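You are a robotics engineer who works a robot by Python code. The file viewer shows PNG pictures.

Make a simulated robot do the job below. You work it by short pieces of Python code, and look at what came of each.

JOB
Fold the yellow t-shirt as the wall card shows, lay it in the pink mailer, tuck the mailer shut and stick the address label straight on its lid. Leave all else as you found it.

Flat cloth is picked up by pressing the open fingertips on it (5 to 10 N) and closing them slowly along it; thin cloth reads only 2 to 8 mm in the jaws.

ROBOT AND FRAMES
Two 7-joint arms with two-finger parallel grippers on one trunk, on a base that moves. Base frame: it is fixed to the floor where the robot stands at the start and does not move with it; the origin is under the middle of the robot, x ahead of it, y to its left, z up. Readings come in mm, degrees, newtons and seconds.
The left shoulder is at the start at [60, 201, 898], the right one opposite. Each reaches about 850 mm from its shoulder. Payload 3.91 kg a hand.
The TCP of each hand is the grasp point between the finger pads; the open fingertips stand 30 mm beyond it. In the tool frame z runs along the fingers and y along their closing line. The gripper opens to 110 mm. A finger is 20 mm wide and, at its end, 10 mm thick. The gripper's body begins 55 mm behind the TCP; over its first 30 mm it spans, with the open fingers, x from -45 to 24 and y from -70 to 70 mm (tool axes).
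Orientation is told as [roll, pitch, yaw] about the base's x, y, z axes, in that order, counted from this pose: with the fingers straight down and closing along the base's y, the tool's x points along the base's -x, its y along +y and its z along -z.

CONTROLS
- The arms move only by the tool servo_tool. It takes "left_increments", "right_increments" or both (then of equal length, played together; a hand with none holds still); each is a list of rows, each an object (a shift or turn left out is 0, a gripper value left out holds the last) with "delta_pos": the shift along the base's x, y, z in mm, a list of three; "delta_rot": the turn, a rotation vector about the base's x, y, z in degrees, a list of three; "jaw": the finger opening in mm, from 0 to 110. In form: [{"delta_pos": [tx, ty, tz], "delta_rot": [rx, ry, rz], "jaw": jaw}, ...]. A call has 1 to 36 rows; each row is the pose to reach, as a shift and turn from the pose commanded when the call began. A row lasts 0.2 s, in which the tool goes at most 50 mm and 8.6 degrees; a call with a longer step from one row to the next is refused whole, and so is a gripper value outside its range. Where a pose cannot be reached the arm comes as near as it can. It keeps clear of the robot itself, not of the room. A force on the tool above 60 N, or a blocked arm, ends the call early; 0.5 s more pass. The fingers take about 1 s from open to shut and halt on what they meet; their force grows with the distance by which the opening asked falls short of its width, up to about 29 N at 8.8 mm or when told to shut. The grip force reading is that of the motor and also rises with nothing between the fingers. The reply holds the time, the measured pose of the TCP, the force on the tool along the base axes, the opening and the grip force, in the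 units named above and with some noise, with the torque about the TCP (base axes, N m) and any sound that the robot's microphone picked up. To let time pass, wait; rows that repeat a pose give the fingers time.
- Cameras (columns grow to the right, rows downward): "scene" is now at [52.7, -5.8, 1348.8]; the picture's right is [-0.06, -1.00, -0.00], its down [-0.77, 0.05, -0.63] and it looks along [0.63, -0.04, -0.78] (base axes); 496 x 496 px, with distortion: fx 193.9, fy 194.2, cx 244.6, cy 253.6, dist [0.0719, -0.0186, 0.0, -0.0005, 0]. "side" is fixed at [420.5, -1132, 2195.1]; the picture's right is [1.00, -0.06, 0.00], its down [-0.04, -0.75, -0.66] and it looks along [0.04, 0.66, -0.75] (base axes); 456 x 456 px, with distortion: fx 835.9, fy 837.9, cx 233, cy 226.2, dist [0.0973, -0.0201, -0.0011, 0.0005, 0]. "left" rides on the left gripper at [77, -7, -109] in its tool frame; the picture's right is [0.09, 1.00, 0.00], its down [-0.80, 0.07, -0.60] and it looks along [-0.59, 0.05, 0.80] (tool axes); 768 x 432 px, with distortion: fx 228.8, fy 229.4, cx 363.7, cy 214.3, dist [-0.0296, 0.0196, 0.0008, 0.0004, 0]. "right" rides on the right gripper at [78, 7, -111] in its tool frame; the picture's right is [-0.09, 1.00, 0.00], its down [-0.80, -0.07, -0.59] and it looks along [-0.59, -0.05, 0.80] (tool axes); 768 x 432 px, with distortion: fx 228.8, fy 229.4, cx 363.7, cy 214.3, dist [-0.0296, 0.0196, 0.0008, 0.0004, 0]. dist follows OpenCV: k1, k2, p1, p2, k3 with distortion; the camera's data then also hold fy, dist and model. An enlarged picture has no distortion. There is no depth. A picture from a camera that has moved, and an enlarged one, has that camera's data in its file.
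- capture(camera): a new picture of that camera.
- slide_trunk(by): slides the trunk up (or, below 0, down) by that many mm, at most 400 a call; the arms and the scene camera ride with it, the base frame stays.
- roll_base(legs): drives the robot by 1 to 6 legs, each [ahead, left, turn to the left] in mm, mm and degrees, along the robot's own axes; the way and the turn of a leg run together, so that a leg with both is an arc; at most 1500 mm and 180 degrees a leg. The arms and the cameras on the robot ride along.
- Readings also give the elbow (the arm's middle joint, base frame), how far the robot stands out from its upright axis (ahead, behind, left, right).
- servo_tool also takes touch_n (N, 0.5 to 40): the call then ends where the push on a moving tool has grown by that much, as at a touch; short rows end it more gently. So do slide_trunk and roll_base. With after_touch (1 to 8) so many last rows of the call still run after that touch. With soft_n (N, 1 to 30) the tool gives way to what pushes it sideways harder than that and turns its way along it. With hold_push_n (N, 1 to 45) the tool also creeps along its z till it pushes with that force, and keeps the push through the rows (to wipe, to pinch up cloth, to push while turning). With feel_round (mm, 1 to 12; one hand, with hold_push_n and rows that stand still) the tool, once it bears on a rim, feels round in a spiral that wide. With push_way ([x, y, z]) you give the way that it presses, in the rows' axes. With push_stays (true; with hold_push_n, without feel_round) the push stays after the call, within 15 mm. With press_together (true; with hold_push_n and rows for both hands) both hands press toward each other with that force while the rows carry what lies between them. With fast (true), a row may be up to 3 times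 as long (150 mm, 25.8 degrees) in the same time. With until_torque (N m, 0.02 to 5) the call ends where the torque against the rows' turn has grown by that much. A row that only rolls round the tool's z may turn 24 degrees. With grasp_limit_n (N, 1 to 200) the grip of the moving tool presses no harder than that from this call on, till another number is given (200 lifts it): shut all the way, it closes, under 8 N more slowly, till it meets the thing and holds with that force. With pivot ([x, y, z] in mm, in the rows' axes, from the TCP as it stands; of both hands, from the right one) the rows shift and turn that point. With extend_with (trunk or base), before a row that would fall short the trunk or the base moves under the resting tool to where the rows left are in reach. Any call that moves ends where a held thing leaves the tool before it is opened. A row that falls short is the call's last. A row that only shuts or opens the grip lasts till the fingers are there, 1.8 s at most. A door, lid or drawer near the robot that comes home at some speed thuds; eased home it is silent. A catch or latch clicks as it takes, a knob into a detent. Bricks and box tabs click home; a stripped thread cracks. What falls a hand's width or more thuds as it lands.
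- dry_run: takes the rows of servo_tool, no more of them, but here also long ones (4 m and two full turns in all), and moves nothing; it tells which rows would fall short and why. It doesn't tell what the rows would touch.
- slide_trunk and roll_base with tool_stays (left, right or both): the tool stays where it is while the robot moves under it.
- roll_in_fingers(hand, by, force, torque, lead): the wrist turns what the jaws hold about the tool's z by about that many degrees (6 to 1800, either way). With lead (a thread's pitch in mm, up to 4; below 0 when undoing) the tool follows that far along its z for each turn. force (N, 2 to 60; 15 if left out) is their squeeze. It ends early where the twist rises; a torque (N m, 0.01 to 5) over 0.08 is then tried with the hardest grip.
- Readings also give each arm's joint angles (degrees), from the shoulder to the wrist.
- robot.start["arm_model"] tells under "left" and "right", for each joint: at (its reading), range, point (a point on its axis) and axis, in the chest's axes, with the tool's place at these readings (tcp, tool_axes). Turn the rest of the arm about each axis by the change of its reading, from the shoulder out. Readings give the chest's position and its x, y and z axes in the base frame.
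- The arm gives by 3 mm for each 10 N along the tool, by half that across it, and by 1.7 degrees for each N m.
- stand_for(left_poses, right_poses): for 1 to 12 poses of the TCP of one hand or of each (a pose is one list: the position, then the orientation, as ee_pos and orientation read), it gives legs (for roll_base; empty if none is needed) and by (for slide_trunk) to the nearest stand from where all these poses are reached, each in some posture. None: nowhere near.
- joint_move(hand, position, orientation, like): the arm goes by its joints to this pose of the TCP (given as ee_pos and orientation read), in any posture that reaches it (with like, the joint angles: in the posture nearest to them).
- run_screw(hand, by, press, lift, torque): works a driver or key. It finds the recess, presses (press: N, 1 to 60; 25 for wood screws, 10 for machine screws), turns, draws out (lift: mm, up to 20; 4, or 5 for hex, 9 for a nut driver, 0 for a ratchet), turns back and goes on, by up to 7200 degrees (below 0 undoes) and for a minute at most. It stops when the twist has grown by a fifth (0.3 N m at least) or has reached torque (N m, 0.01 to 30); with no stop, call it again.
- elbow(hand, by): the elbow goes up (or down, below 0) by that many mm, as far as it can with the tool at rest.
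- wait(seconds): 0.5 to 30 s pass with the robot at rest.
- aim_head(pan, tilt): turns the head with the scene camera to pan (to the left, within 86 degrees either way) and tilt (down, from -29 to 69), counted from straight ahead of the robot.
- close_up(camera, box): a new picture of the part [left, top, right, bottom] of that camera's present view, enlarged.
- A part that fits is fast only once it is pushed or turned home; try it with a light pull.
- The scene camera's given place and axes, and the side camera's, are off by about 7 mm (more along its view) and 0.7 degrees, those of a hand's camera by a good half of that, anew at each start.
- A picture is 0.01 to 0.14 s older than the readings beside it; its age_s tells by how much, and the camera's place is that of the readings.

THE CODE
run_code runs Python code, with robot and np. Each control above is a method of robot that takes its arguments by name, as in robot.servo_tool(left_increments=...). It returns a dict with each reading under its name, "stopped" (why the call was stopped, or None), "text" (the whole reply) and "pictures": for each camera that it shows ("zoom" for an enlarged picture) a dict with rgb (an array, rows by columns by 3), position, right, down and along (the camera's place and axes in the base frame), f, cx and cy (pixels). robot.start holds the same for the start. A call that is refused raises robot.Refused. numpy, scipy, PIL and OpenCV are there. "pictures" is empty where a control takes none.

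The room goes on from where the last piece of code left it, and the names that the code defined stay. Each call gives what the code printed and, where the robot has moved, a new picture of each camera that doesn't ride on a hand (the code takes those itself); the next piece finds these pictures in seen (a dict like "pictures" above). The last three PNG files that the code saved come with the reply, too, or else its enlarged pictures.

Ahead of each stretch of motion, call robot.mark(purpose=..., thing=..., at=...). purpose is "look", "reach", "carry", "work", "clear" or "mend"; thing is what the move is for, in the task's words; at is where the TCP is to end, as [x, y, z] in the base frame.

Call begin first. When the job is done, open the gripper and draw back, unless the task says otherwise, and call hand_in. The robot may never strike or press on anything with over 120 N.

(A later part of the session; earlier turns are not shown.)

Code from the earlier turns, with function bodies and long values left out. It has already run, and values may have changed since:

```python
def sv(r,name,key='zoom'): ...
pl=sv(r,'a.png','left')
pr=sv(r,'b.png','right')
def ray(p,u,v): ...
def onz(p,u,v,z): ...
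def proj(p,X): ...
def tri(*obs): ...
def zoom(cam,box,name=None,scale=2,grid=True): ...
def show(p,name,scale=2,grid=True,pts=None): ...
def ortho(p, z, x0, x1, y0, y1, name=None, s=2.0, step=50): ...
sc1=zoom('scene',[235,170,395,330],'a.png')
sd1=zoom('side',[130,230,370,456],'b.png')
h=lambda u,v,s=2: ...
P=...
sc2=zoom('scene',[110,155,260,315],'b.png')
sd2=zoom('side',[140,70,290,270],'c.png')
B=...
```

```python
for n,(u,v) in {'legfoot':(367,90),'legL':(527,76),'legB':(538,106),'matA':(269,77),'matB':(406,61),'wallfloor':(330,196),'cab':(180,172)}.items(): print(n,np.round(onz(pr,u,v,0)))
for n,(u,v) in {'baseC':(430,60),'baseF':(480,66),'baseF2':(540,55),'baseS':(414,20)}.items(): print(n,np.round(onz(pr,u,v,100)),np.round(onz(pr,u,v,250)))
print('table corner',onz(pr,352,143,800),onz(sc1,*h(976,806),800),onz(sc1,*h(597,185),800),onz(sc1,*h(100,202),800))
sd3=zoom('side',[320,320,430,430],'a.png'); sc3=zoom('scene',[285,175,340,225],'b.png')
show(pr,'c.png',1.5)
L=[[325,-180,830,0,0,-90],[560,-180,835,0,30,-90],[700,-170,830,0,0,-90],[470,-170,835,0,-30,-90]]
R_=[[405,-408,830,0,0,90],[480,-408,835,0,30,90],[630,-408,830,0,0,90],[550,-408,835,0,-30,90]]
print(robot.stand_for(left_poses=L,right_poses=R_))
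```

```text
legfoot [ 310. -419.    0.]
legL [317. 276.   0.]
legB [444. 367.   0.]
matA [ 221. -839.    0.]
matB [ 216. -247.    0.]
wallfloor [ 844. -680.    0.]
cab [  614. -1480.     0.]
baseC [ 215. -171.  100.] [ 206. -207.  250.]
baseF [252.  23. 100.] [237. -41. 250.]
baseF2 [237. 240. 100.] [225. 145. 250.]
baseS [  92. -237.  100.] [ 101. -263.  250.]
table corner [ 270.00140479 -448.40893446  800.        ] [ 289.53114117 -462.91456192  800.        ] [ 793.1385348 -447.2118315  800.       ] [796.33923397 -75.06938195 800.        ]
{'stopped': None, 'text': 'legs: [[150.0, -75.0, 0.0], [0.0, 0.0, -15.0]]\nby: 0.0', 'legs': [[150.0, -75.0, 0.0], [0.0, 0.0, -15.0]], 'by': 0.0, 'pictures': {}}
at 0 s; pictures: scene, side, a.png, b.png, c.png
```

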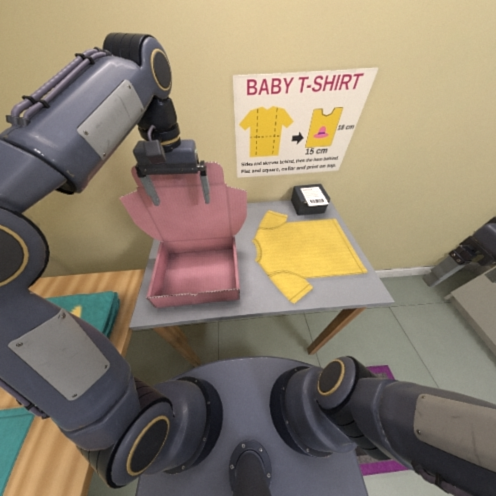

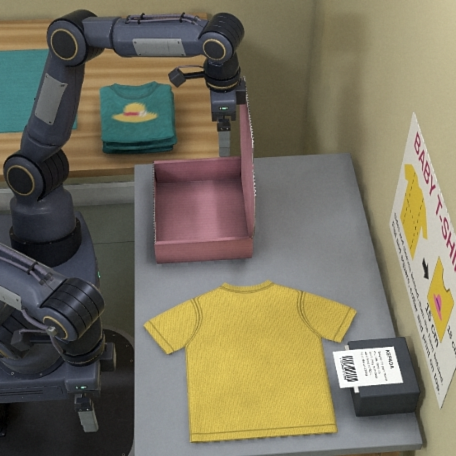

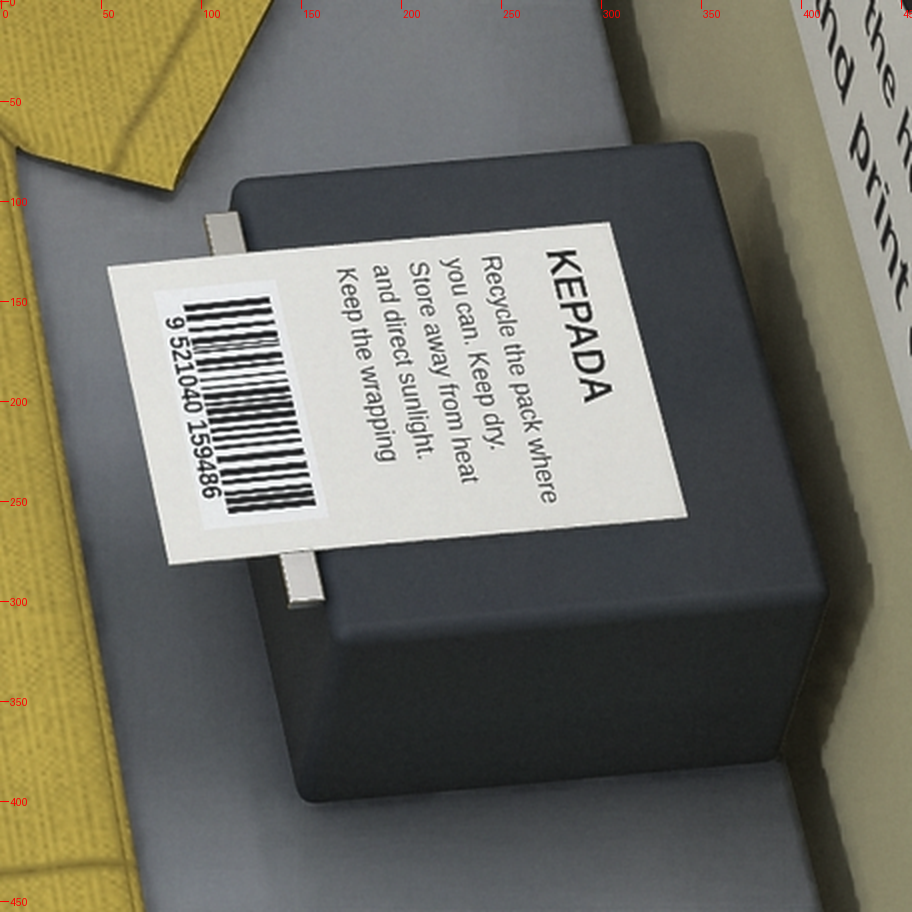

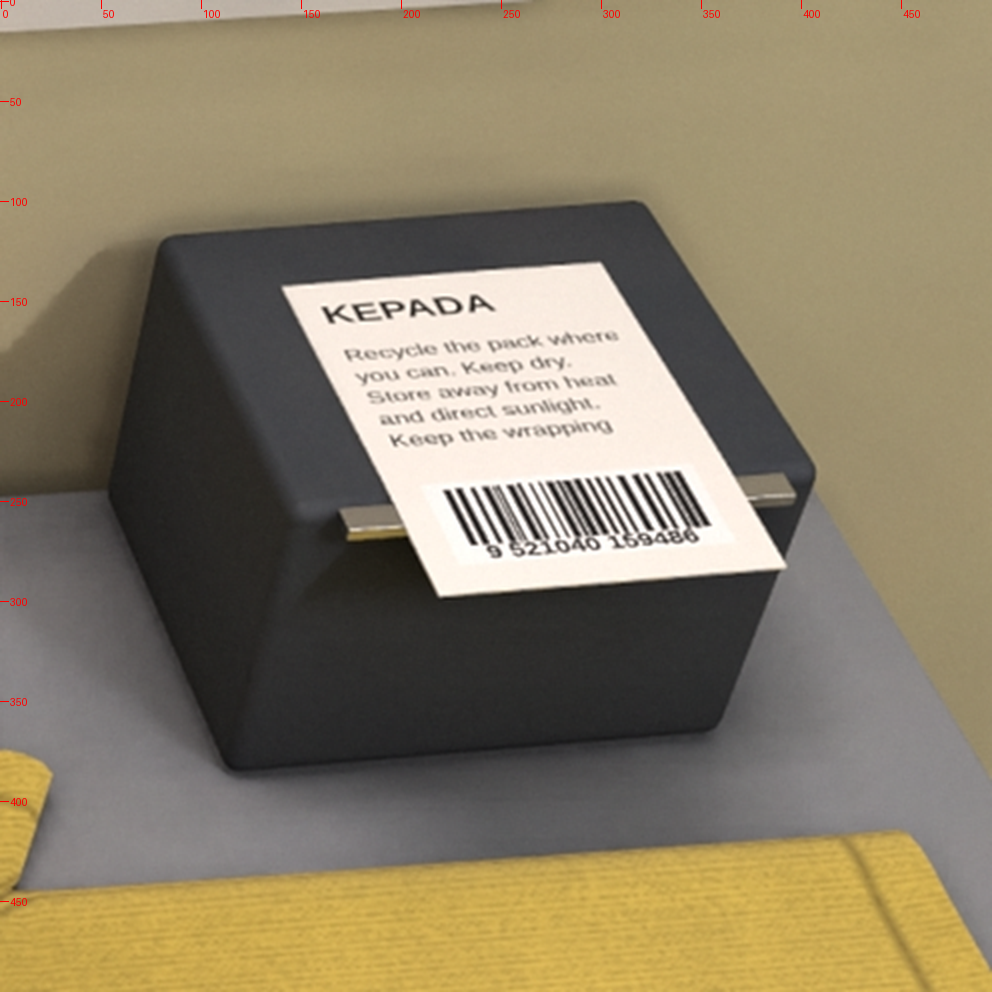

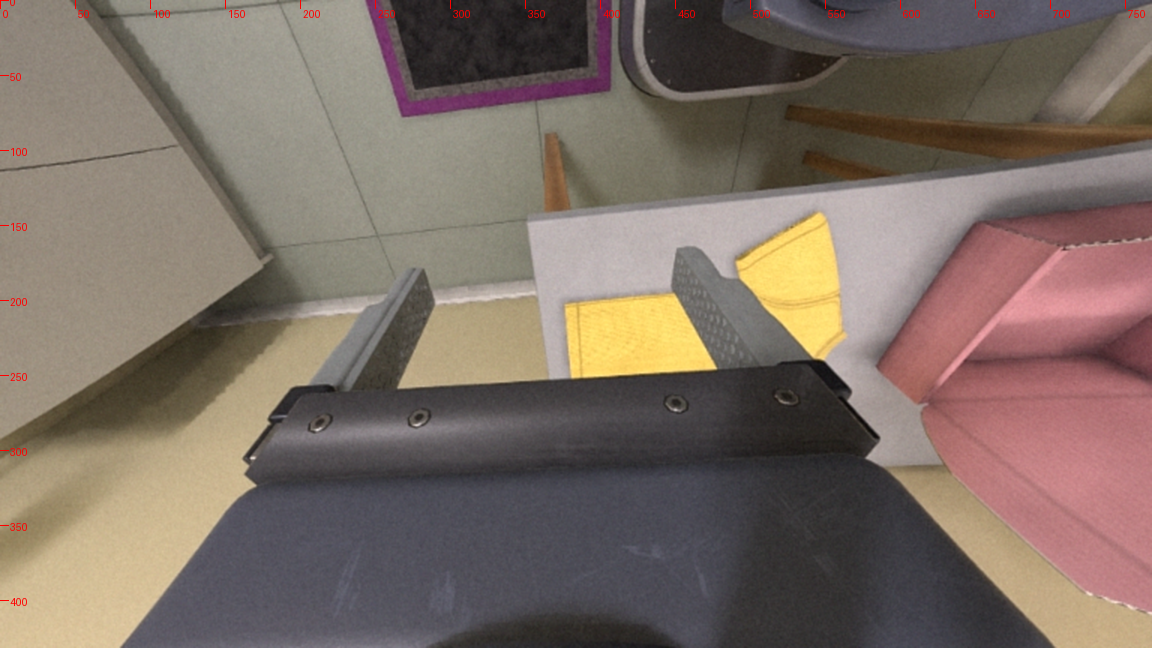

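```python
D={'l_nl':((440,597),(107,267)),'l_nr':((787,567),(169,564)),'l_fl':((282,287),(609,222)),'l_fr':((601,262),(687,517)),'barL':((339,510),(204,214)),'barR':((796,494),(288,602)),
'topNR':((815,470),(335,640)),'topFR':((643,201),(826,592)),'topFL':((162,237),(707,142)),'botNR':((720,730),(303,802))}
for k,(a,b) in D.items(): print(k,tri((sc3,*h(*a)),(sd3,*h(*b))))
from scipy.spatial.transform import Rotation as Rot
from scipy.optimize import least_squares
AM=robot.start['arm_model']
R0=np.diag([-1.,1,-1])
def ori2R(o): return Rot.from_euler('xyz',o,degrees=True).as_matrix()@R0
def R2ori(R): return Rot.from_matrix(R@R0.T).as_euler('xyz',degrees=True)
def fk(hand,q,chest=(0,0,898),yaw=0):
    m=AM[hand];R=np.eye(3);t=np.zeros(3);pts=[]
    for i in range(7):
        p=np.array(m['point'][i]);a=np.array(m['axis'][i]);a=a/np.linalg.norm(a)
        pts.append(R@p+t)
        Ri=Rot.from_rotvec(a*np.radians(q[i]-m['at'][i])).as_matrix()
        t=R@(p-Ri@p)+t;R=R@Ri
    C=Rot.from_euler('z',yaw,degrees=True).as_matrix();c=np.array(chest,float)
    return C@(R@np.array(m['tcp'])+t)+c, C@R@np.array(m['tool_axes']).T, np.array(pts)@C.T+c
def ik(hand,pos,R,q0,chest=(0,0,898),yaw=0,w=0.02):
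    rg=np.array(AM[hand]['range']);q0=np.clip(np.array(q0,float),rg[:,0]+3,rg[:,1]-3)
    def f(q):
        p,Rq,_=fk(hand,q,chest,yaw)
        return np.r_[p-pos,Rot.from_matrix(Rq@R.T).as_rotvec()*200,w*(q-q0)]
    s=least_squares(f,q0,bounds=(rg[:,0]+2,rg[:,1]-2));e=f(s.x)
    return s.x,np.linalg.norm(e[:3]),np.degrees(np.linalg.norm(e[3:6])/200)
np.set_printoptions(precision=1,suppress=True,linewidth=160)
for ch,yw in [((30,-250,898),0),((30,-250,960),0),((30,-250,1020),0),((100,-150,960),0)]:
  print(ch)
  for hand,PP in (('left',L),('right',R_)):
    for p in PP:
        q,e,a=ik(hand,np.array(p[:3]),ori2R(p[3:]),AM[hand]['at'],ch,yw); print(hand,p,q,round(e,1),round(a,1),fk(hand,q,ch,yw)[2][3])
```

```text
l_nl (array([ 654.3, -294.6,  877.2]), [2.0, 2.0])
l_nr (array([ 657.5, -370.6,  878.6]), [2.4, 2.4])
l_fl (array([ 768.1, -289. ,  878.2]), [2.9, 2.9])
l_fr (array([ 771.2, -365.1,  879.4]), [3.3, 3.3])
barL (array([ 679.4, -280.7,  879.2]), [4.8, 4.8])
barR (array([ 681.9, -381.1,  878.8]), [2.8, 2.8])
topNR (array([ 691.3, -389.4,  877.4]), [3.4, 3.4])
topFR (array([ 798. , -384. ,  877.9]), [3.5, 3.5])
topFL (array([ 794.8, -267.3,  875.4]), [2.9, 2.9])
botNR (array([ 691.4, -390.3,  806.2]), [2.2, 2.2])
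(30, -250, 898)
left [325, -180, 830, 0, 0, -90] [-20.6  16.8  17.4 124.6 -25.5  55.  -34.5] 0.0 0.0 [ 180.2   30.7 1213.9]
left [560, -180, 835, 0, 30, -90] [-25.3  54.8   6.5  68.3 -46.6  90.1 -45.2] 0.0 0.0 [ 338.3  -92.1 1122.1]
left [700, -170, 830, 0, 0, -90] [-13.4  71.6   7.2  22.4 -26.1  92.  -73.5] 0.0 0.0 [ 400.8  -81.5 1024.3]
left [470, -170, 835, 0, -30, -90] [ 19.3  30.5  36.6 104.6 -10.7  48.4 -70. ] 0.0 0.0 [ 250.8  105.1 1152.3]
right [405, -408, 830, 0, 0, 90] [ 10.   18.9  30.  115.6 -33.1  59.7 -50.7] 0.0 0.0 [ 196.4 -578.4 1192.5]
right [480, -408, 835, 0, 30, 90] [-10.2  38.1  19.6  96.7 -54.2  84.9 -36.7] 0.0 0.0 [ 294.2 -507.4 1161. ]
right [630, -408, 830, 0, 0, 90] [ -0.3  50.2  18.   61.2 -34.2  77.5 -67.6] 0.0 0.0 [ 348.3 -524.  1102.5]
right [550, -408, 835, 0, -30, 90] [ 23.6  37.9  33.   85.3 -10.9  61.5 -81.4] 0.0 0.0 [ 278.8 -620.5 1120.8]
(30, -250, 960)
left [325, -180, 830, 0, 0, -90] [-15.2  26.5  19.9 129.1 -37.5  44.4 -24.5] 0.0 0.0 [ 234.2   18.5 1258. ]
left [560, -180, 835, 0, 30, -90] [-23.6  59.6   5.8  71.2 -48.1  83.2 -41.1] 0.0 0.0 [ 356.   -98.8 1161.1]
left [700, -170, 830, 0, 0, -90] [-10.6  73.1   9.2  30.4 -28.5  82.9 -71.2] 0.0 0.0 [ 406.7  -70.3 1073.4]
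left [470, -170, 835, 0, -30, -90] [ 26.7  40.9  43.1 107.5 -25.7  41.6 -62.2] 0.0 0.0 [ 286.6  132.9 1166.2]
right [405, -408, 830, 0, 0, 90] [  9.8  26.6  26.  119.7 -41.8  50.  -44.4] 0.0 0.0 [ 237.9 -578.7 1235.6]
right [480, -408, 835, 0, 30, 90] [ -9.4  44.4  16.8  99.5 -57.9  77.6 -31.2] 0.0 0.0 [ 321.9 -497.6 1200.9]
right [630, -408, 830, 0, 0, 90] [  1.9  54.2  17.2  65.2 -36.2  69.7 -65.9] 0.0 0.0 [ 362.8 -527.2 1143.3]
right [550, -408, 835, 0, -30, 90] [ 26.2  44.   33.   88.1 -15.2  54.2 -82.1] 0.0 0.0 [ 299.4 -631.8 1153.5]
(30, -250, 1020)
left [325, -180, 830, 0, 0, -90] [-14.   37.5  16.7 131.  -53.2  35.4 -11.7] 0.0 0.0 [ 288.4   -2.9 1289.3]
left [560, -180, 835, 0, 30, -90] [-22.1  65.4   4.6  72.  -49.8  77.3 -37.8] 0.0 0.0 [ 373.5 -108.5 1192.4]
left [700, -170, 830, 0, 0, -90] [ -8.5  76.9   9.6  33.1 -29.9  76.3 -70.2] 0.0 0.0 [ 414.6  -67.4 1108.8]
left [470, -170, 835, 0, -30, -90] [ 28.6  49.7  41.4 108.3 -36.6  35.8 -57.9] 0.0 0.0 [ 315.2  143.  1183.2]
right [405, -408, 830, 0, 0, 90] [  9.1  35.4  20.8 121.3 -52.4  41.5 -36.4] 0.0 0.0 [ 282.3 -574.3 1268.7]
right [480, -408, 835, 0, 30, 90] [ -8.7  51.5  13.8 100.2 -62.2  71.3 -26. ] 0.0 0.0 [ 350.3 -485.3 1232. ]
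right [630, -408, 830, 0, 0, 90] [  3.5  59.3  15.9  66.8 -38.3  63.  -64.7] 0.0 0.0 [ 378.8 -526.9 1176.9]
right [550, -408, 835, 0, -30, 90] [ 28.3  50.9  32.3  88.8 -19.8  48.  -82.6] 0.0 0.0 [ 319.9 -640.8 1178.2]
(100, -150, 960)
left [325, -180, 830, 0, 0, -90] [-33.6  36.2  26.2 126.2 -37.5  45.3  -0. ] 0.0 0.0 [ 324.9   41.8 1254.4]
left [560, -180, 835, 0, 30, -90] [-34.   63.1   9.9  72.4 -43.7  87.2 -29. ] 0.0 0.0 [ 408.7  -54.  1161.8]
left [700, -170, 830, 0, 0, -90] [-17.8  67.4  13.9  49.9 -32.2  75.  -54.1] 0.0 0.0 [ 455.8    6.9 1115.5]
left [470, -170, 835, 0, -30, -90] [ 10.2  41.4  41.4 117.7 -35.6  29.7 -36.2] 0.0 0.0 [ 378.7  176.  1185. ]
right [405, -408, 830, 0, 0, 90] [ 28.    9.9  23.2 132.4 -36.5  42.8 -67. ] 0.0 0.0 [ 209.8 -490.6 1264. ]
right [480, -408, 835, 0, 30, 90] [  6.2  29.9  20.4 119.5 -64.8  70.  -31.6] 0.0 0.0 [ 326.2 -468.3 1229.7]
right [630, -408, 830, 0, 0, 90] [ 16.6  40.5  20.3  84.8 -38.1  62.2 -70.9] 0.0 0.0 [ 369.1 -498.1 1180.5]
right [550, -408, 835, 0, -30, 90] [ 43.3  33.4  33.9  98.3 -10.   55.8 -97.8] 0.0 0.0 [ 294.2 -567.6 1181.8]
at 0 s; pictures: none, as the robot has not moved
```

```python
from scipy.spatial.transform import Slerp
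from scipy.interpolate import PchipInterpolator
S={'r':robot.start}
CMD={}
def sync(r,hands=('left','right')):
    S['r']=r
    for hd in hands: CMD[hd]=[np.array(r[hd+'_ee_pos'],float),ori2R(r[hd+'_orientation'])]
sync(robot.start)
def RR(yaw=0,lean=(0,0)):
    # lean: (deg toward +x, deg toward +y) of the hand's body seen from the tips
    return Rot.from_rotvec(np.radians([-lean[1],lean[0],0])).as_matrix()@ori2R([0,0,yaw])
def TIP(p,R,d=30): return np.array(p,float)-d*R[:,2]   # TCP for a fingertip place
def path(hd,wps,n,ease=True):
    # wps: list of (t in 0..1, pos, R, jaw)
    p0,Rc=CMD[hd]; j0=S.get('jaw'+hd,S['r'][hd+'_finger_gap'])
    T=[0]+[w[0] for w in wps];Pp=[p0]+[np.array(w[1],float) for w in wps];Rs=[Rc];J=[j0]
    for w in wps:
        Rs.append(Rs[-1] if w[2] is None else w[2]);J.append(J[-1] if len(w)<4 or w[3] is None else w[3])
    s=np.arange(1,n+1)/n
    if ease: s=0.6*s+0.4*(0.5-0.5*np.cos(np.pi*s))
    s=np.clip(s,0,1)
    pp=PchipInterpolator(T,np.array(Pp))(s);rr=Slerp(T,Rot.from_matrix(np.array(Rs)))(s).as_matrix();jj=np.interp(s,T,J)
    usej=any(len(w)>3 and w[3] is not None for w in wps)
    return [(pp[i],rr[i],float(jj[i]) if usej else None) for i in range(n)]
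def rows(hd,poses):
    p0,Rc=CMD[hd];out=[]
    for p,R,j in poses:
        d={'delta_pos':[float(x) for x in p-p0],'delta_rot':[float(x) for x in np.degrees(Rot.from_matrix(R@Rc.T).as_rotvec())]}
        if j is not None:d['jaw']=float(np.clip(j,0,110))
        out.append(d)
    return out
def steps(hd,poses):
    p,R=CMD[hd];a=b=0
    for q,Q,_ in poses:
        a=max(a,np.linalg.norm(q-p));b=max(b,np.degrees(Rot.from_matrix(Q@R.T).magnitude()));p,R=q,Q
    return a,b
def rep(r):
    print('t',r.get('time'),'stopped:',r['stopped'])
    for hd in('left','right'):
        print(' ',hd,*[f"{k}={r.get(hd+'_'+k)}" for k in('ee_pos','orientation','contact_force','finger_gap','grasp_force','elbow')])
    known=('time','left_','right_','trunk travel','robot x','stands out','chest','head pan')
    for l in r['text'].split('\n'):
        if not l.startswith(known): print('  |',l)
def play(left=None,right=None,dry=False,resync=False,**kw):
    a={}
    for hd,ps in(('left',left),('right',right)):
        if ps is not None:
            a[hd+'_increments']=rows(hd,ps)
            if dry: print(hd,'max step %.1f mm %.1f deg'%steps(hd,ps))
    if dry:
        r=robot.dry_run(**a);print(r['text']);return r
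    r=robot.servo_tool(**a,**kw);S['r']=r
    for hd,ps in(('left',left),('right',right)):
        if ps is not None:
            js=[j for _,_,j in ps if j is not None]
            if js:S['jaw'+hd]=js[-1]
            if r['stopped'] or resync or 'hold_push_n' in kw: sync(r,(hd,))
            else:
                CMD[hd]=[ps[-1][0].copy(),ps[-1][1].copy()]
                e=np.linalg.norm(CMD[hd][0]-np.array(r[hd+'_ee_pos']))
                if e>3: print('!! off',hd,round(e,1))
    rep(r);return r
def go(left=None,right=None,v=40,w=7.5,nmin=3,**kw):
    for n in range(nmin,37):
        ps={hd:path(hd,wp,n) for hd,wp in(('left',left),('right',right)) if wp is not None}
        if all(steps(hd,p)[0]<=v and steps(hd,p)[1]<=w for hd,p in ps.items()):break
    if kw.get('dry'):print('rows',n)
    return play(ps.get('left'),ps.get('right'),**kw)
def cap(cam,name=None,scale=1.5,pts=None):
    p=robot.capture(camera=cam)['pictures'][cam]
    if name: show(p,name,scale,pts=pts)
    return p
Lw=[(0.5,[375,115,1040],RR(-35),70),(1,[312,118,940],RR(-90),32)]
Rw=[(0.5,[320,-270,1000],RR(67),70),(1,[397,-105,910],RR(135),30)]
go(Lw,Rw,dry=True,w=8.4)
```

```text
rows 20
left max step 13.3 mm 6.7 deg
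right max step 23.4 mm 8.3 deg
every row is in reach
at 0 s; pictures: scene, side
```

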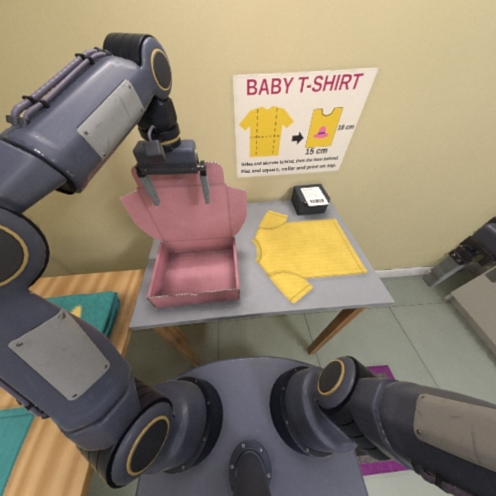

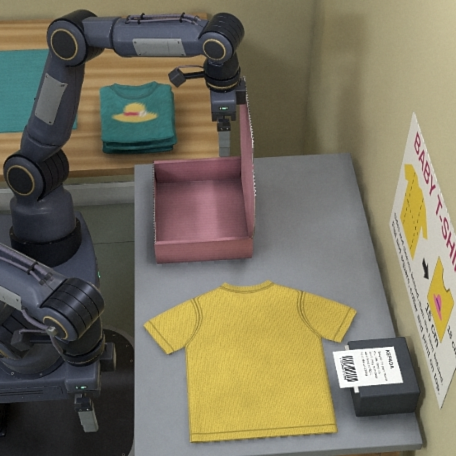

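```python
robot.mark(purpose='reach',thing='yellow t-shirt, near sleeve and hem corner',at=[327,-172,940])
Lw=[(0.2,[430,122,1070],RR(-5),95),(0.55,[365,118,1020],RR(-42),65),(1,[312,118,935],RR(-90),32)]
Rw=[(0.5,[320,-270,990],RR(67),70),(1,[392,-110,915],RR(135),30)]
r=go(Lw,Rw,w=8.4)
pL0=cap('left');pR0=cap('right')
r=robot.roll_base(legs=[[13,-293,0]]);sync(r);rep(r);print(r['robot x, y, heading'],r['chest position'])
pL1=cap('left','a.png');pR1=cap('right','b.png')
```

```text
t 5.2 stopped: None
  left ee_pos=[310.6, 118.7, 935.8] orientation=[-0.3, 0.0, -89.8] contact_force=[0.0, -0.1, 0.2] finger_gap=32.0 grasp_force=0.1 elbow=[76.0, 310.0, 1218.0]
  right ee_pos=[391.2, -110.1, 915.4] orientation=[-0.1, 0.1, 134.9] contact_force=[0.2, -0.4, 0.4] finger_gap=30.0 grasp_force=0.1 elbow=[171.0, -320.0, 1195.0]
  | left joints allow a turn about the tool's z of: [120.0, -220.0]
  | right joints allow a turn about the tool's z of: [270.0, -110.0]
t 7.6 stopped: None
  left ee_pos=[322.3, -166.5, 936.8] orientation=[-0.2, -0.1, -90.0] contact_force=[0.0, 0.0, 0.2] finger_gap=32.0 grasp_force=0.0 elbow=[103.0, 17.0, 1219.0]
  right ee_pos=[402.8, -394.9, 917.3] orientation=[-0.1, 0.2, 134.7] contact_force=[0.4, -0.3, 0.1] finger_gap=30.0 grasp_force=0.1 elbow=[169.0, -613.0, 1197.0]
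[11.4, -285.8, 0.0] [13.3, -265.3, 901.2]
at 8 s; pictures: scene, side, a.png, b.png
```

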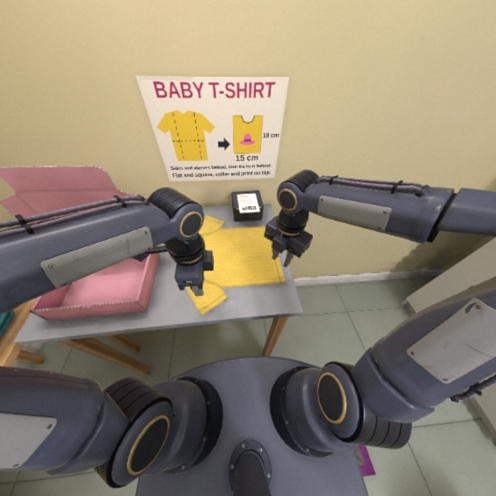

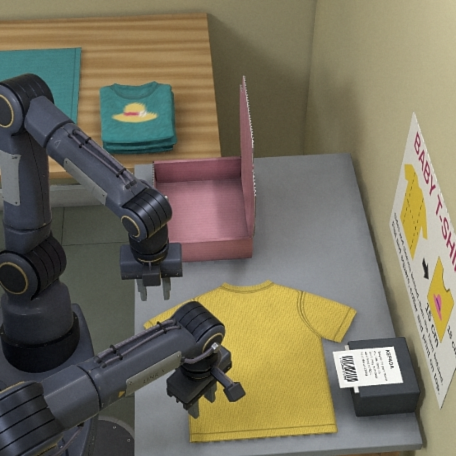

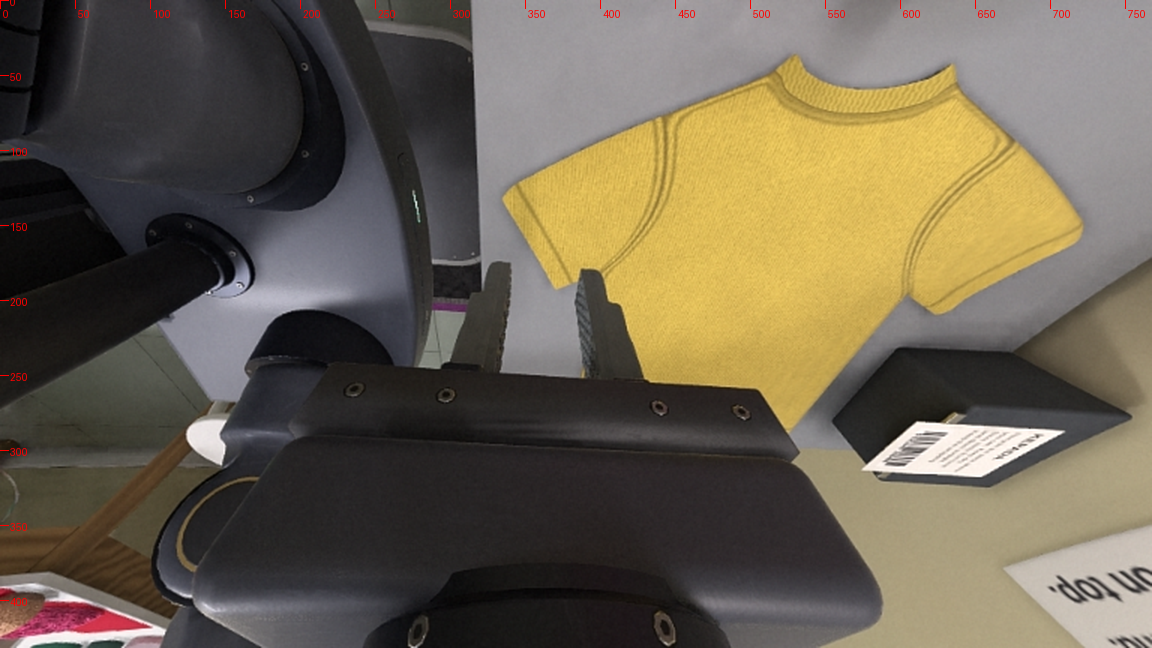

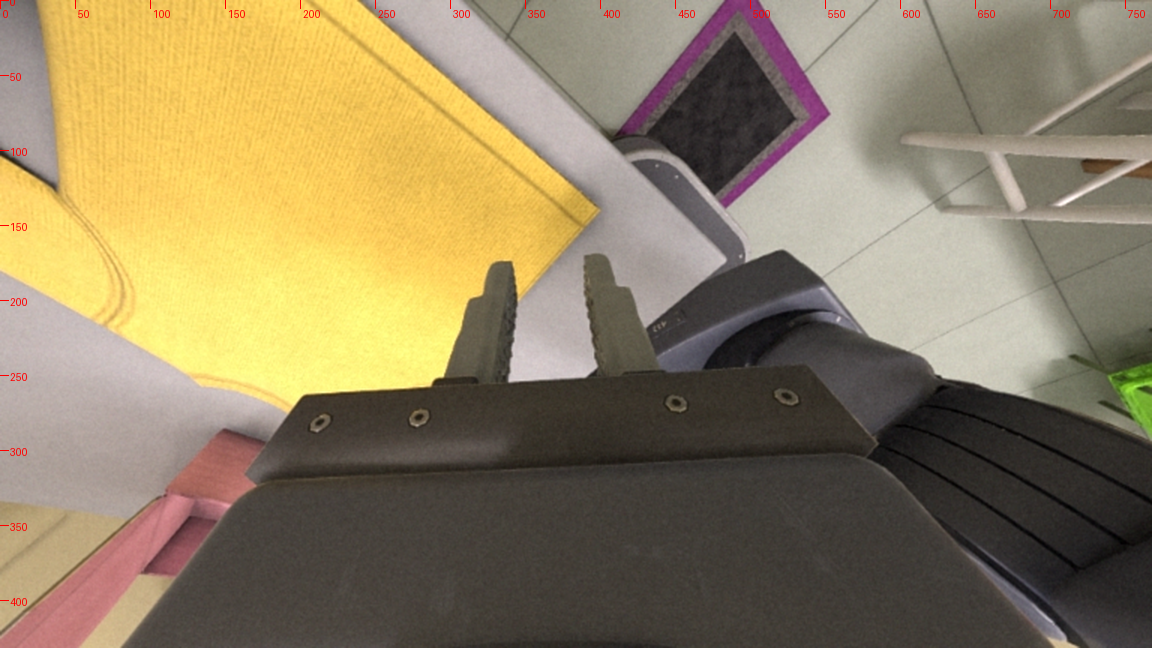

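```python
print(S['r']['chest axes'])
for z in (796,801,806):
    print(z,'L tip',onz(pL1,*h(502,198,1.5),z),'cuffb',onz(pL1,*h(556,290,1.5),z),'colN',onz(pL1,*h(796,54,1.5),z),'colF',onz(pL1,*h(951,63,1.5),z),'| R hem',onz(pR1,*h(600,210,1.5),z),'pit',onz(pR1,*h(60,190,1.5),z))
print('colN',tri((pL1,*h(796,54,1.5)),(pl,*h(363,135,1.5))))
print('colF',tri((pL1,*h(951,63,1.5)),(pl,*h(382,227,1.5))))
print('hemN',tri((pR1,*h(600,210,1.5)),(pr,377,202)))
print('cuffb',tri((pL1,*h(556,290,1.5)),(pr,490,174)))
ortho(pL1,801,260,760,-330,0,'a.png',s=2);ortho(pR1,801,300,700,-480,-180,'b.png',s=2);show(pR0,'c.png',1.5)
```

```text
[[1.0, -0.0026, -0.0013], [0.0026, 0.9997, -0.0229], [0.0013, 0.0229, 0.9997]]
796 L tip [ 289.6 -167.7  796. ] cuffb [ 336.2 -240.6  796. ] colN [457.1 -70.9 796. ] colF [545.6 -69.9 796. ] | R hem [ 376.4 -419.5  796. ] pit [ 654.3 -204.   796. ]
801 L tip [ 290.1 -166.2  801. ] cuffb [ 335.7 -237.6  801. ] colN [454.2 -71.3 801. ] colF [541.  -70.3 801. ] | R hem [ 378.  -420.3  801. ] pit [ 650.  -209.4  801. ]
806 L tip [ 290.6 -164.6  806. ] cuffb [ 335.3 -234.6  806. ] colN [451.4 -71.7 806. ] colF [536.4 -70.7 806. ] | R hem [ 379.7 -421.   806. ] pit [ 645.7 -214.8  806. ]
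colN (array([461.1, -69.8, 787.5]), [0.8, 0.8])
colF (array([560.9, -69.7, 781.7]), [1.9, 1.9])
hemN (array([ 378.7, -418.4,  802.3]), [2.0, 2.0])
cuffb (array([ 335.3, -231.8,  810.9]), [0.4, 0.4])
at 8 s; pictures: a.png, b.png, c.png
```

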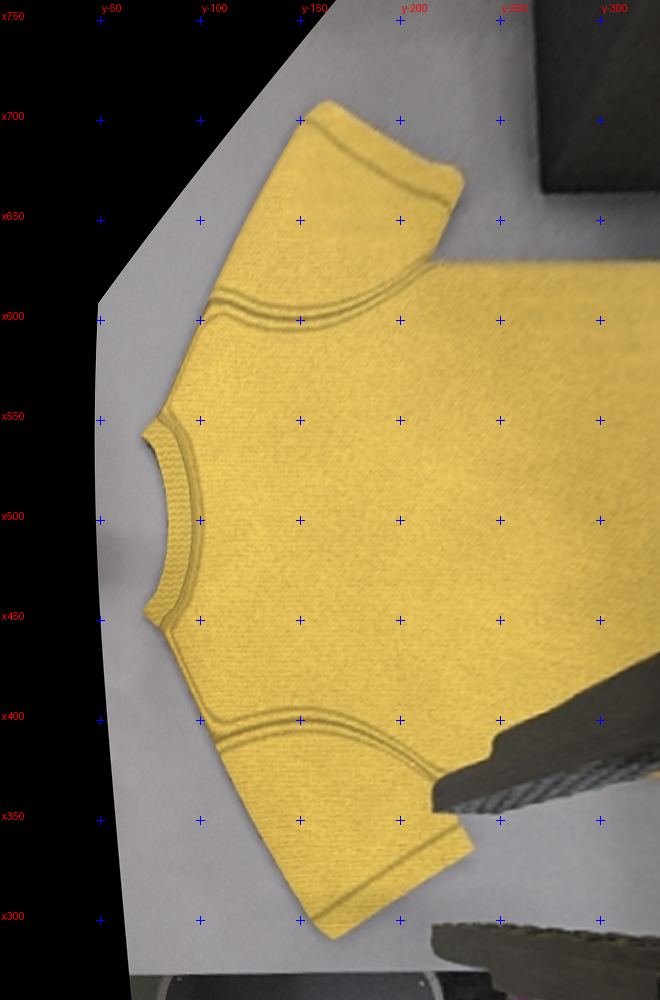

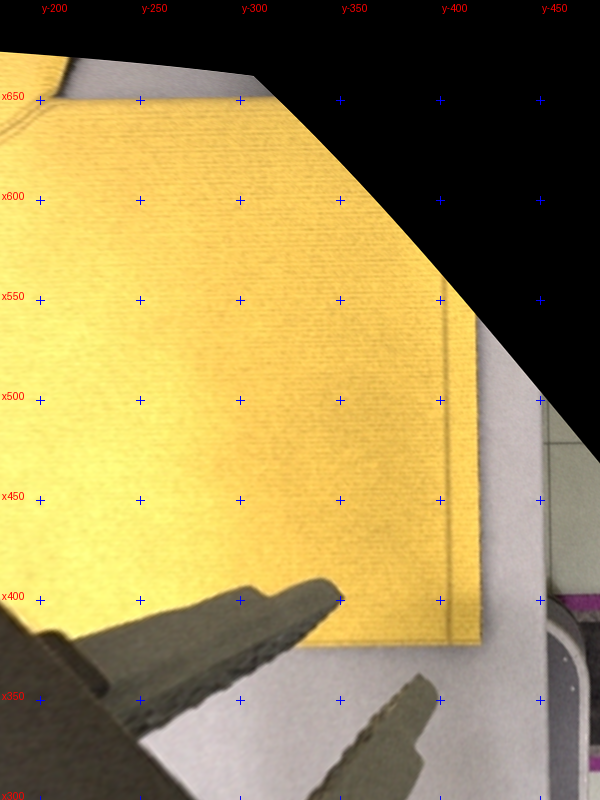

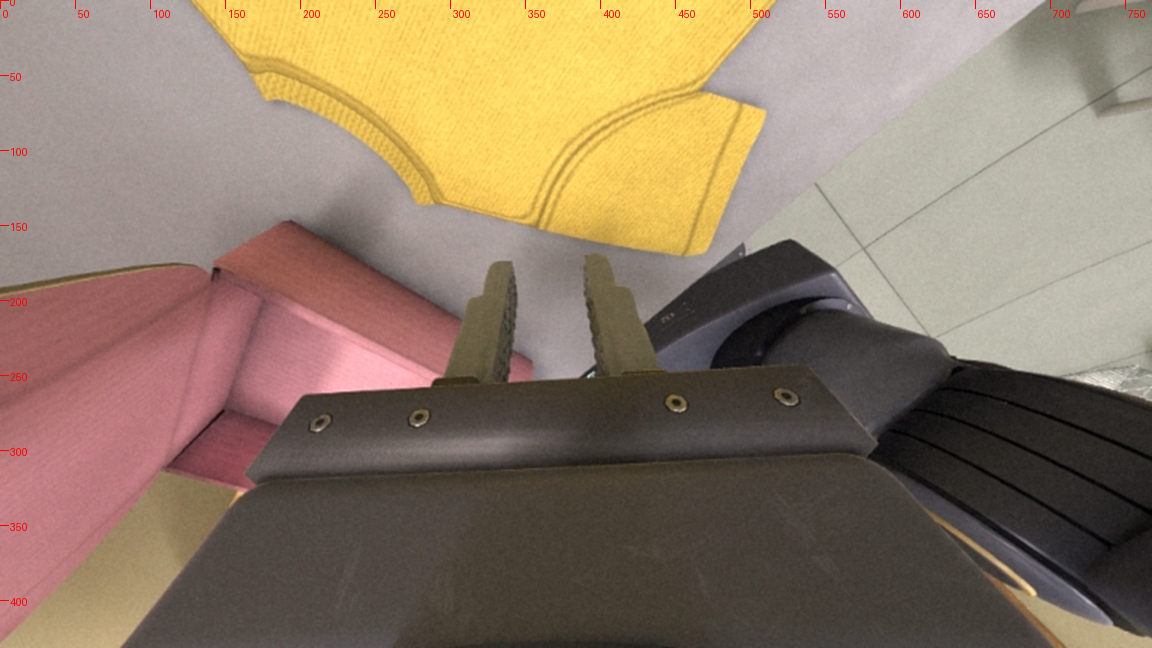

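```python
show(pL0,'a.png',1.5)
sc4=zoom('scene',[0,160,170,330],'b.png')
sd4=zoom('side',[140,60,300,280],'c.png')
```

```text
at 8 s; pictures: a.png, b.png, c.png
```

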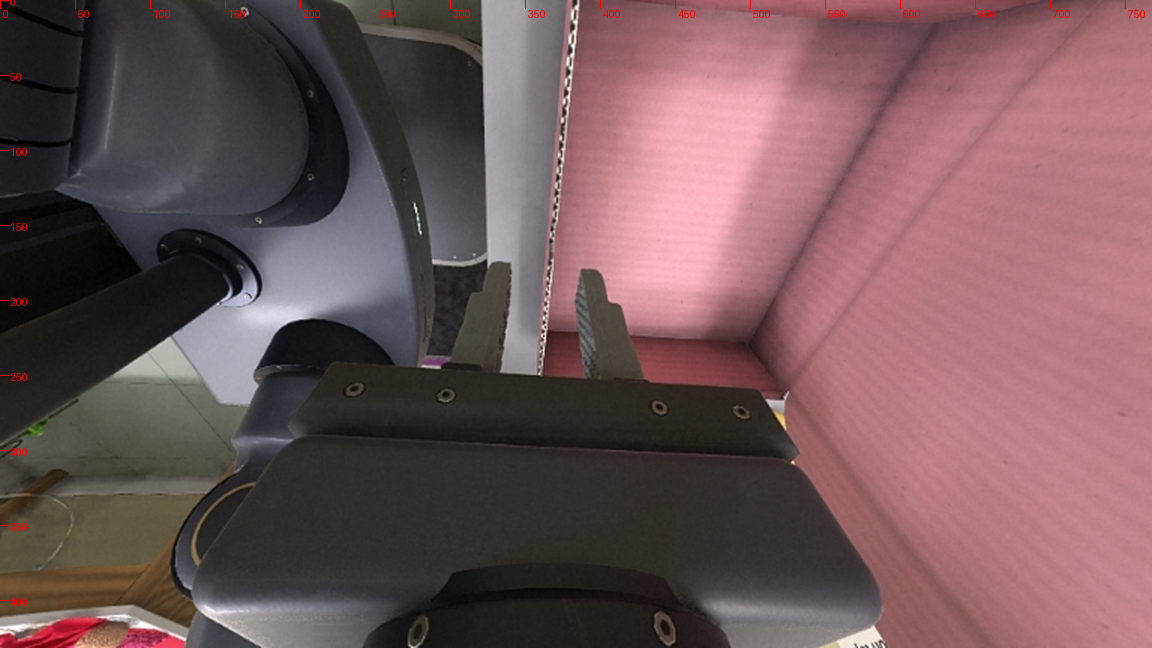

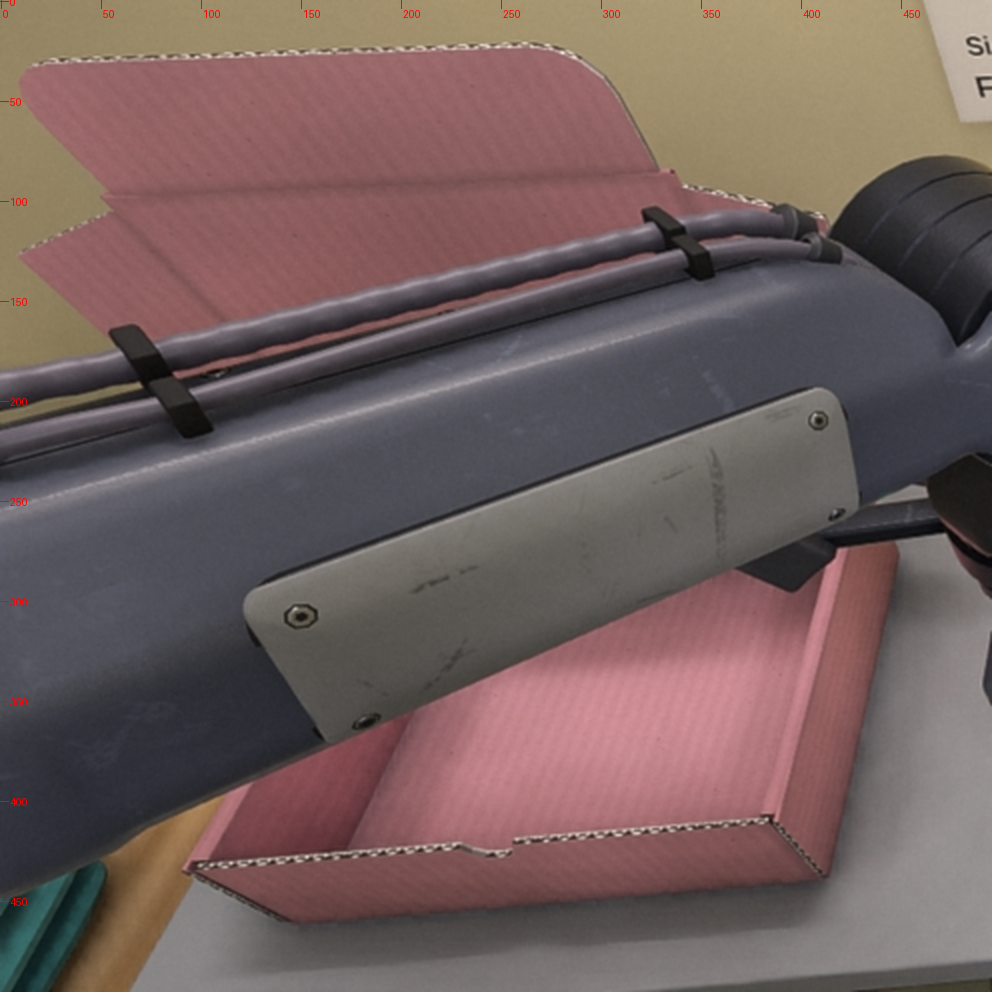

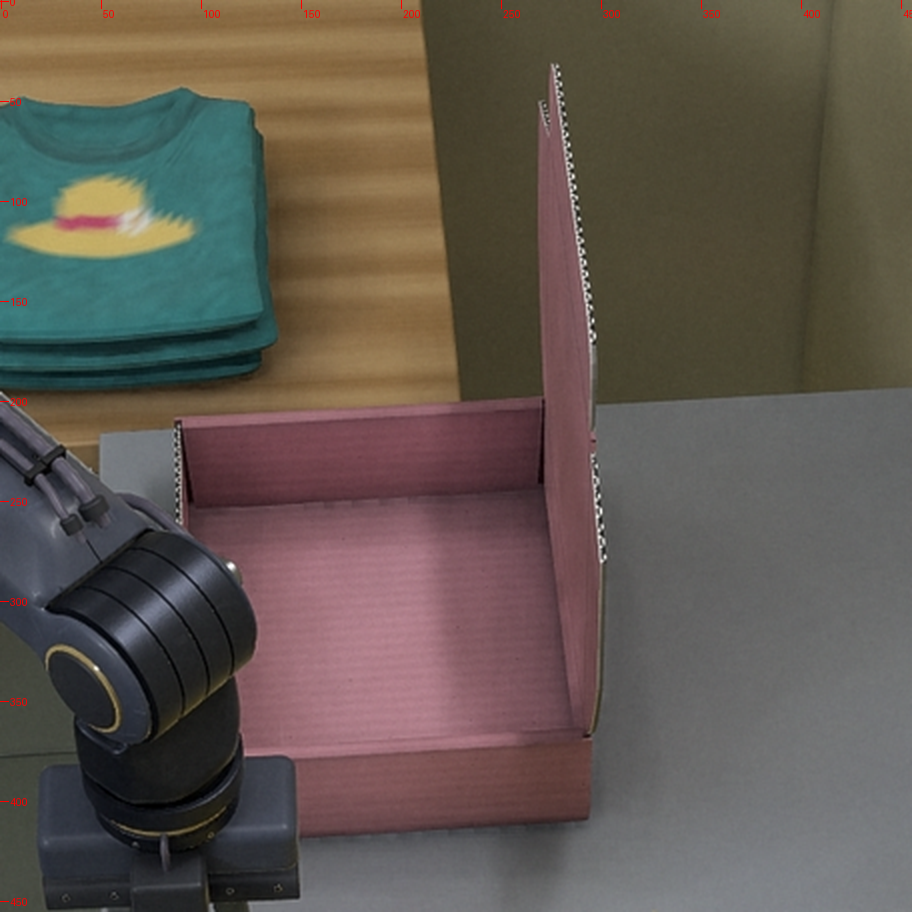

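```python
OBS=[]
def ob(cam,p,s,d):
    for k,(u,v) in d.items(): OBS.append((cam,p,k,np.array(h(u,v,s))))
ob('scene',sc1,2,{k:a for k,(a,b) in P.items() if not k.startswith('lab')}); ob('side',sd1,2,{k:b for k,(a,b) in P.items() if not k.startswith('lab')})
ob('scene',sc2,2,{k:a for k,(a,b) in B.items()}); ob('side',sd2,2,{k:b for k,(a,b) in B.items()})
ob('scene',sc2,2,{'flapL_tip':(95,267),'lidL':(197,207)}); ob('side',sd2,2,{'BR_bot':(626,856)}); ob('side',sd4,2,{'flapL_tip':(541,101)})
ob('scene',sc3,2,{k:a for k,(a,b) in D.items() if k[0]=='l'}); ob('side',sd3,2,{k:b for k,(a,b) in D.items() if k[0]=='l'})
ob('scene',sc4,2,{'FR_top':(776,816),'FR_bot':(829,874),'FL_top':(184,868),'lidL':(101,196),'lidR':(675,171),'flapL_tip':(20,252)})
ob('left',pL1,1.5,{'slvN_top':(502,198),'slvN_bot':(556,290),'colN':(796,54),'colF':(951,63),'pitF':(907,296),'l_nl':(917,422),'l_nr':(862,470),'l_fl':(1064,431),'l_fr':(990,476)})
ob('right',pR1,1.5,{'hemN':(600,210),'pitF':(60,190)})
ob('right',pR0,1.5,{'colN':(418,205),'colF':(264,98),'pitN':(704,91),'slvN_bot':(767,111),'slvN_top':(706,252),'BR_top':(213,268),'BR_bot':(290,221)})
ob('left',pl,1.5,{'colN':(363,135),'colF':(382,227),'BR_top':(418,225),'BL_top':(661,241),'flapR_tip':(262,331),'flapL_tip':(800,359),'l_nl':(175,315),'l_nr':(99,312),'l_fl':(222,383),'l_fr':(164,381)})
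ob('right',pr,1.5,{'hemN':(565,304),'slvN_top':(824,213),'slvN_bot':(736,260),'colN':(845,335),'BR_bot':(877,367),'BR_top':(922,404),'FR_bot':(978,223),'FR_top':(1063,248)})
CAMS=['scene','side','left','right'];CE={c:np.zeros(6) for c in CAMS}
def fix(p,cam,e=None):
    e=CE[cam] if e is None else e
    M=np.stack([p['right'],p['down'],p['along']],1);q=dict(p)
    q['position']=np.array(p['position'])+M@e[:3];M2=M@Rot.from_rotvec(np.radians(e[3:])).as_matrix()
    q['right'],q['down'],q['along']=M2.T;return q
def BA(ztab=None,verbose=True):
    names=sorted({o[2] for o in OBS}); X0=[tri(*[(o[1],*o[3]) for o in OBS if o[2]==n])[0] for n in names]
    flat=[n for n in names if n[:3] in('hem','pit','slv','col')]
    def f(x):
        E=x[:24].reshape(4,6);X=x[25:].reshape(-1,3);res=[]
        for cam,p,k,uv in OBS:
            sg=max(0.7,0.7*p['f']/600) 
            res+=list((proj(fix(p,cam,E[CAMS.index(cam)]),X[names.index(k)])[0]-uv)/sg)
        for i,c in enumerate(CAMS):
            s=1 if i<2 else .6
            res+=list(E[i]/np.array([4*s,4*s,6*s,.45*s,.45*s,.45*s]))
        res+=[(X[names.index(n)][2]-x[24])/1.0 for n in flat]
        if ztab is not None: res.append((x[24]-ztab)/.5)
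        return np.array(res)
    s=least_squares(f,np.r_[np.zeros(24),802,np.ravel(X0)],loss='soft_l1')
    for i,c in enumerate(CAMS): CE[c]=s.x[6*i:6*i+6]
    X=dict(zip(names,s.x[25:].reshape(-1,3)))
    if verbose:
        with np.printoptions(precision=2): print(CE,'z',s.x[24])
        for n in names: print(n,X[n])
        r=f(s.x)[:2*len(OBS)].reshape(-1,2);print('rms',r.std(),[(OBS[i][0],OBS[i][2],r[i]) for i in range(len(OBS)) if np.abs(r[i]).max()>2.5])
    return X
X=BA()
```

```text
{'scene': array([-3.15, -0.94,  0.28, -0.32, -0.07,  0.73]), 'side': array([ 0.11,  0.02, -0.93,  0.18, -0.17,  0.16]), 'left': array([  0.55,  -0.04, -12.68,  -0.09,   0.46,  -0.14]), 'right': array([-0.02, -0.79,  3.27, -0.43,  0.01, -0.24])} z 806.2285109418413
BL_top [513.7 249.6 867.5]
BR_bot [520.1   3.3 803.1]
BR_top [518.9   3.1 869. ]
FL_top [310.5 245.1 867.6]
FR_bot [317.7  -1.9 803.9]
FR_top [318.5  -1.4 866.5]
colF [549.6 -60.9 805.3]
colN [458.4 -62.6 805.7]
flapL_tip [ 514.2  291.8 1040. ]
flapR_tip [ 522.3  -39.3 1038.7]
flapR_top [ 521.4   12.5 1057.7]
hemF [ 644.  -415.1  806.1]
hemN [ 379.4 -419.2  807.1]
in_BL [511.1 241.1 806.9]
l_fl [ 761.4 -286.   876.3]
l_fr [ 765.5 -359.8  877. ]
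l_nl [ 649.5 -290.2  874.7]
l_nr [ 652.1 -365.7  875.5]
lidL [ 513.6  238.1 1066. ]
lidR [ 521.2   13.6 1064.9]
pitF [ 643.3 -211.   804.6]
pitN [ 371.7 -215.   806.8]
slvF_bot [ 681.8 -224.6  806.6]
slvF_top [ 723.1 -152.5  806.3]
slvN_bot [ 337.8 -231.8  807. ]
slvN_top [ 291.  -160.8  806.2]
rms 0.8578067342466066 [('left', 'l_fr', array([-5.3,  0.9])), ('left', 'colN', array([1.3, 5.5])), ('right', 'slvN_top', array([-3.5, -1.2])), ('right', 'colN', array([3.2, 1. ]))]
at 8 s; pictures: none, as the robot has not moved
```

```python
robot.mark(purpose='reach',thing='yellow t-shirt, near sleeve and hem corner',at=[325,-169,833])
r=go([(1,[325,-169,843],RR(-90),32)],[(1,[400,-399,843],RR(135),30)],v=25)
def still(hd,n,jaw=None): return [(CMD[hd][0].copy(),CMD[hd][1].copy(),jaw) for i in range(n)]
pL2=cap('left');pR2=cap('right')
r=play(still('left',6),still('right',6),hold_push_n=7)
pL3=cap('left','a.png');pR3=cap('right','b.png')
```

```text
t 9.6 stopped: None
  left ee_pos=[324.6, -171.1, 842.4] orientation=[0.2, -0.2, -90.0] contact_force=[0.2, 0.3, 0.1] finger_gap=32.0 grasp_force=0.0 elbow=[145.0, -3.0, 1218.0]
  right ee_pos=[399.2, -400.2, 842.1] orientation=[0.0, 0.2, 134.7] contact_force=[-0.3, -0.2, 0.2] finger_gap=30.0 grasp_force=0.0 elbow=[197.0, -616.0, 1184.0]
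  | left joints allow a turn about the tool's z of: [130.0, -230.0]
  | right joints allow a turn about the tool's z of: [350.0, -110.0]
t 11.1 stopped: None
  left ee_pos=[324.9, -171.2, 832.4] orientation=[0.2, -0.1, -90.0] contact_force=[-0.6, 1.1, 7.2] finger_gap=32.0 grasp_force=0.2 elbow=[152.0, -6.0, 1217.0]
  right ee_pos=[399.4, -400.1, 832.3] orientation=[-0.1, 0.3, 134.7] contact_force=[0.0, -0.1, 6.1] finger_gap=30.0 grasp_force=0.1 elbow=[204.0, -616.0, 1182.0]
  | left joints allow a turn about the tool's z of: [130.0, -230.0]
  | right joints allow a turn about the tool's z of: [350.0, -110.0]
at 12 s; pictures: scene, side, a.png, b.png
```

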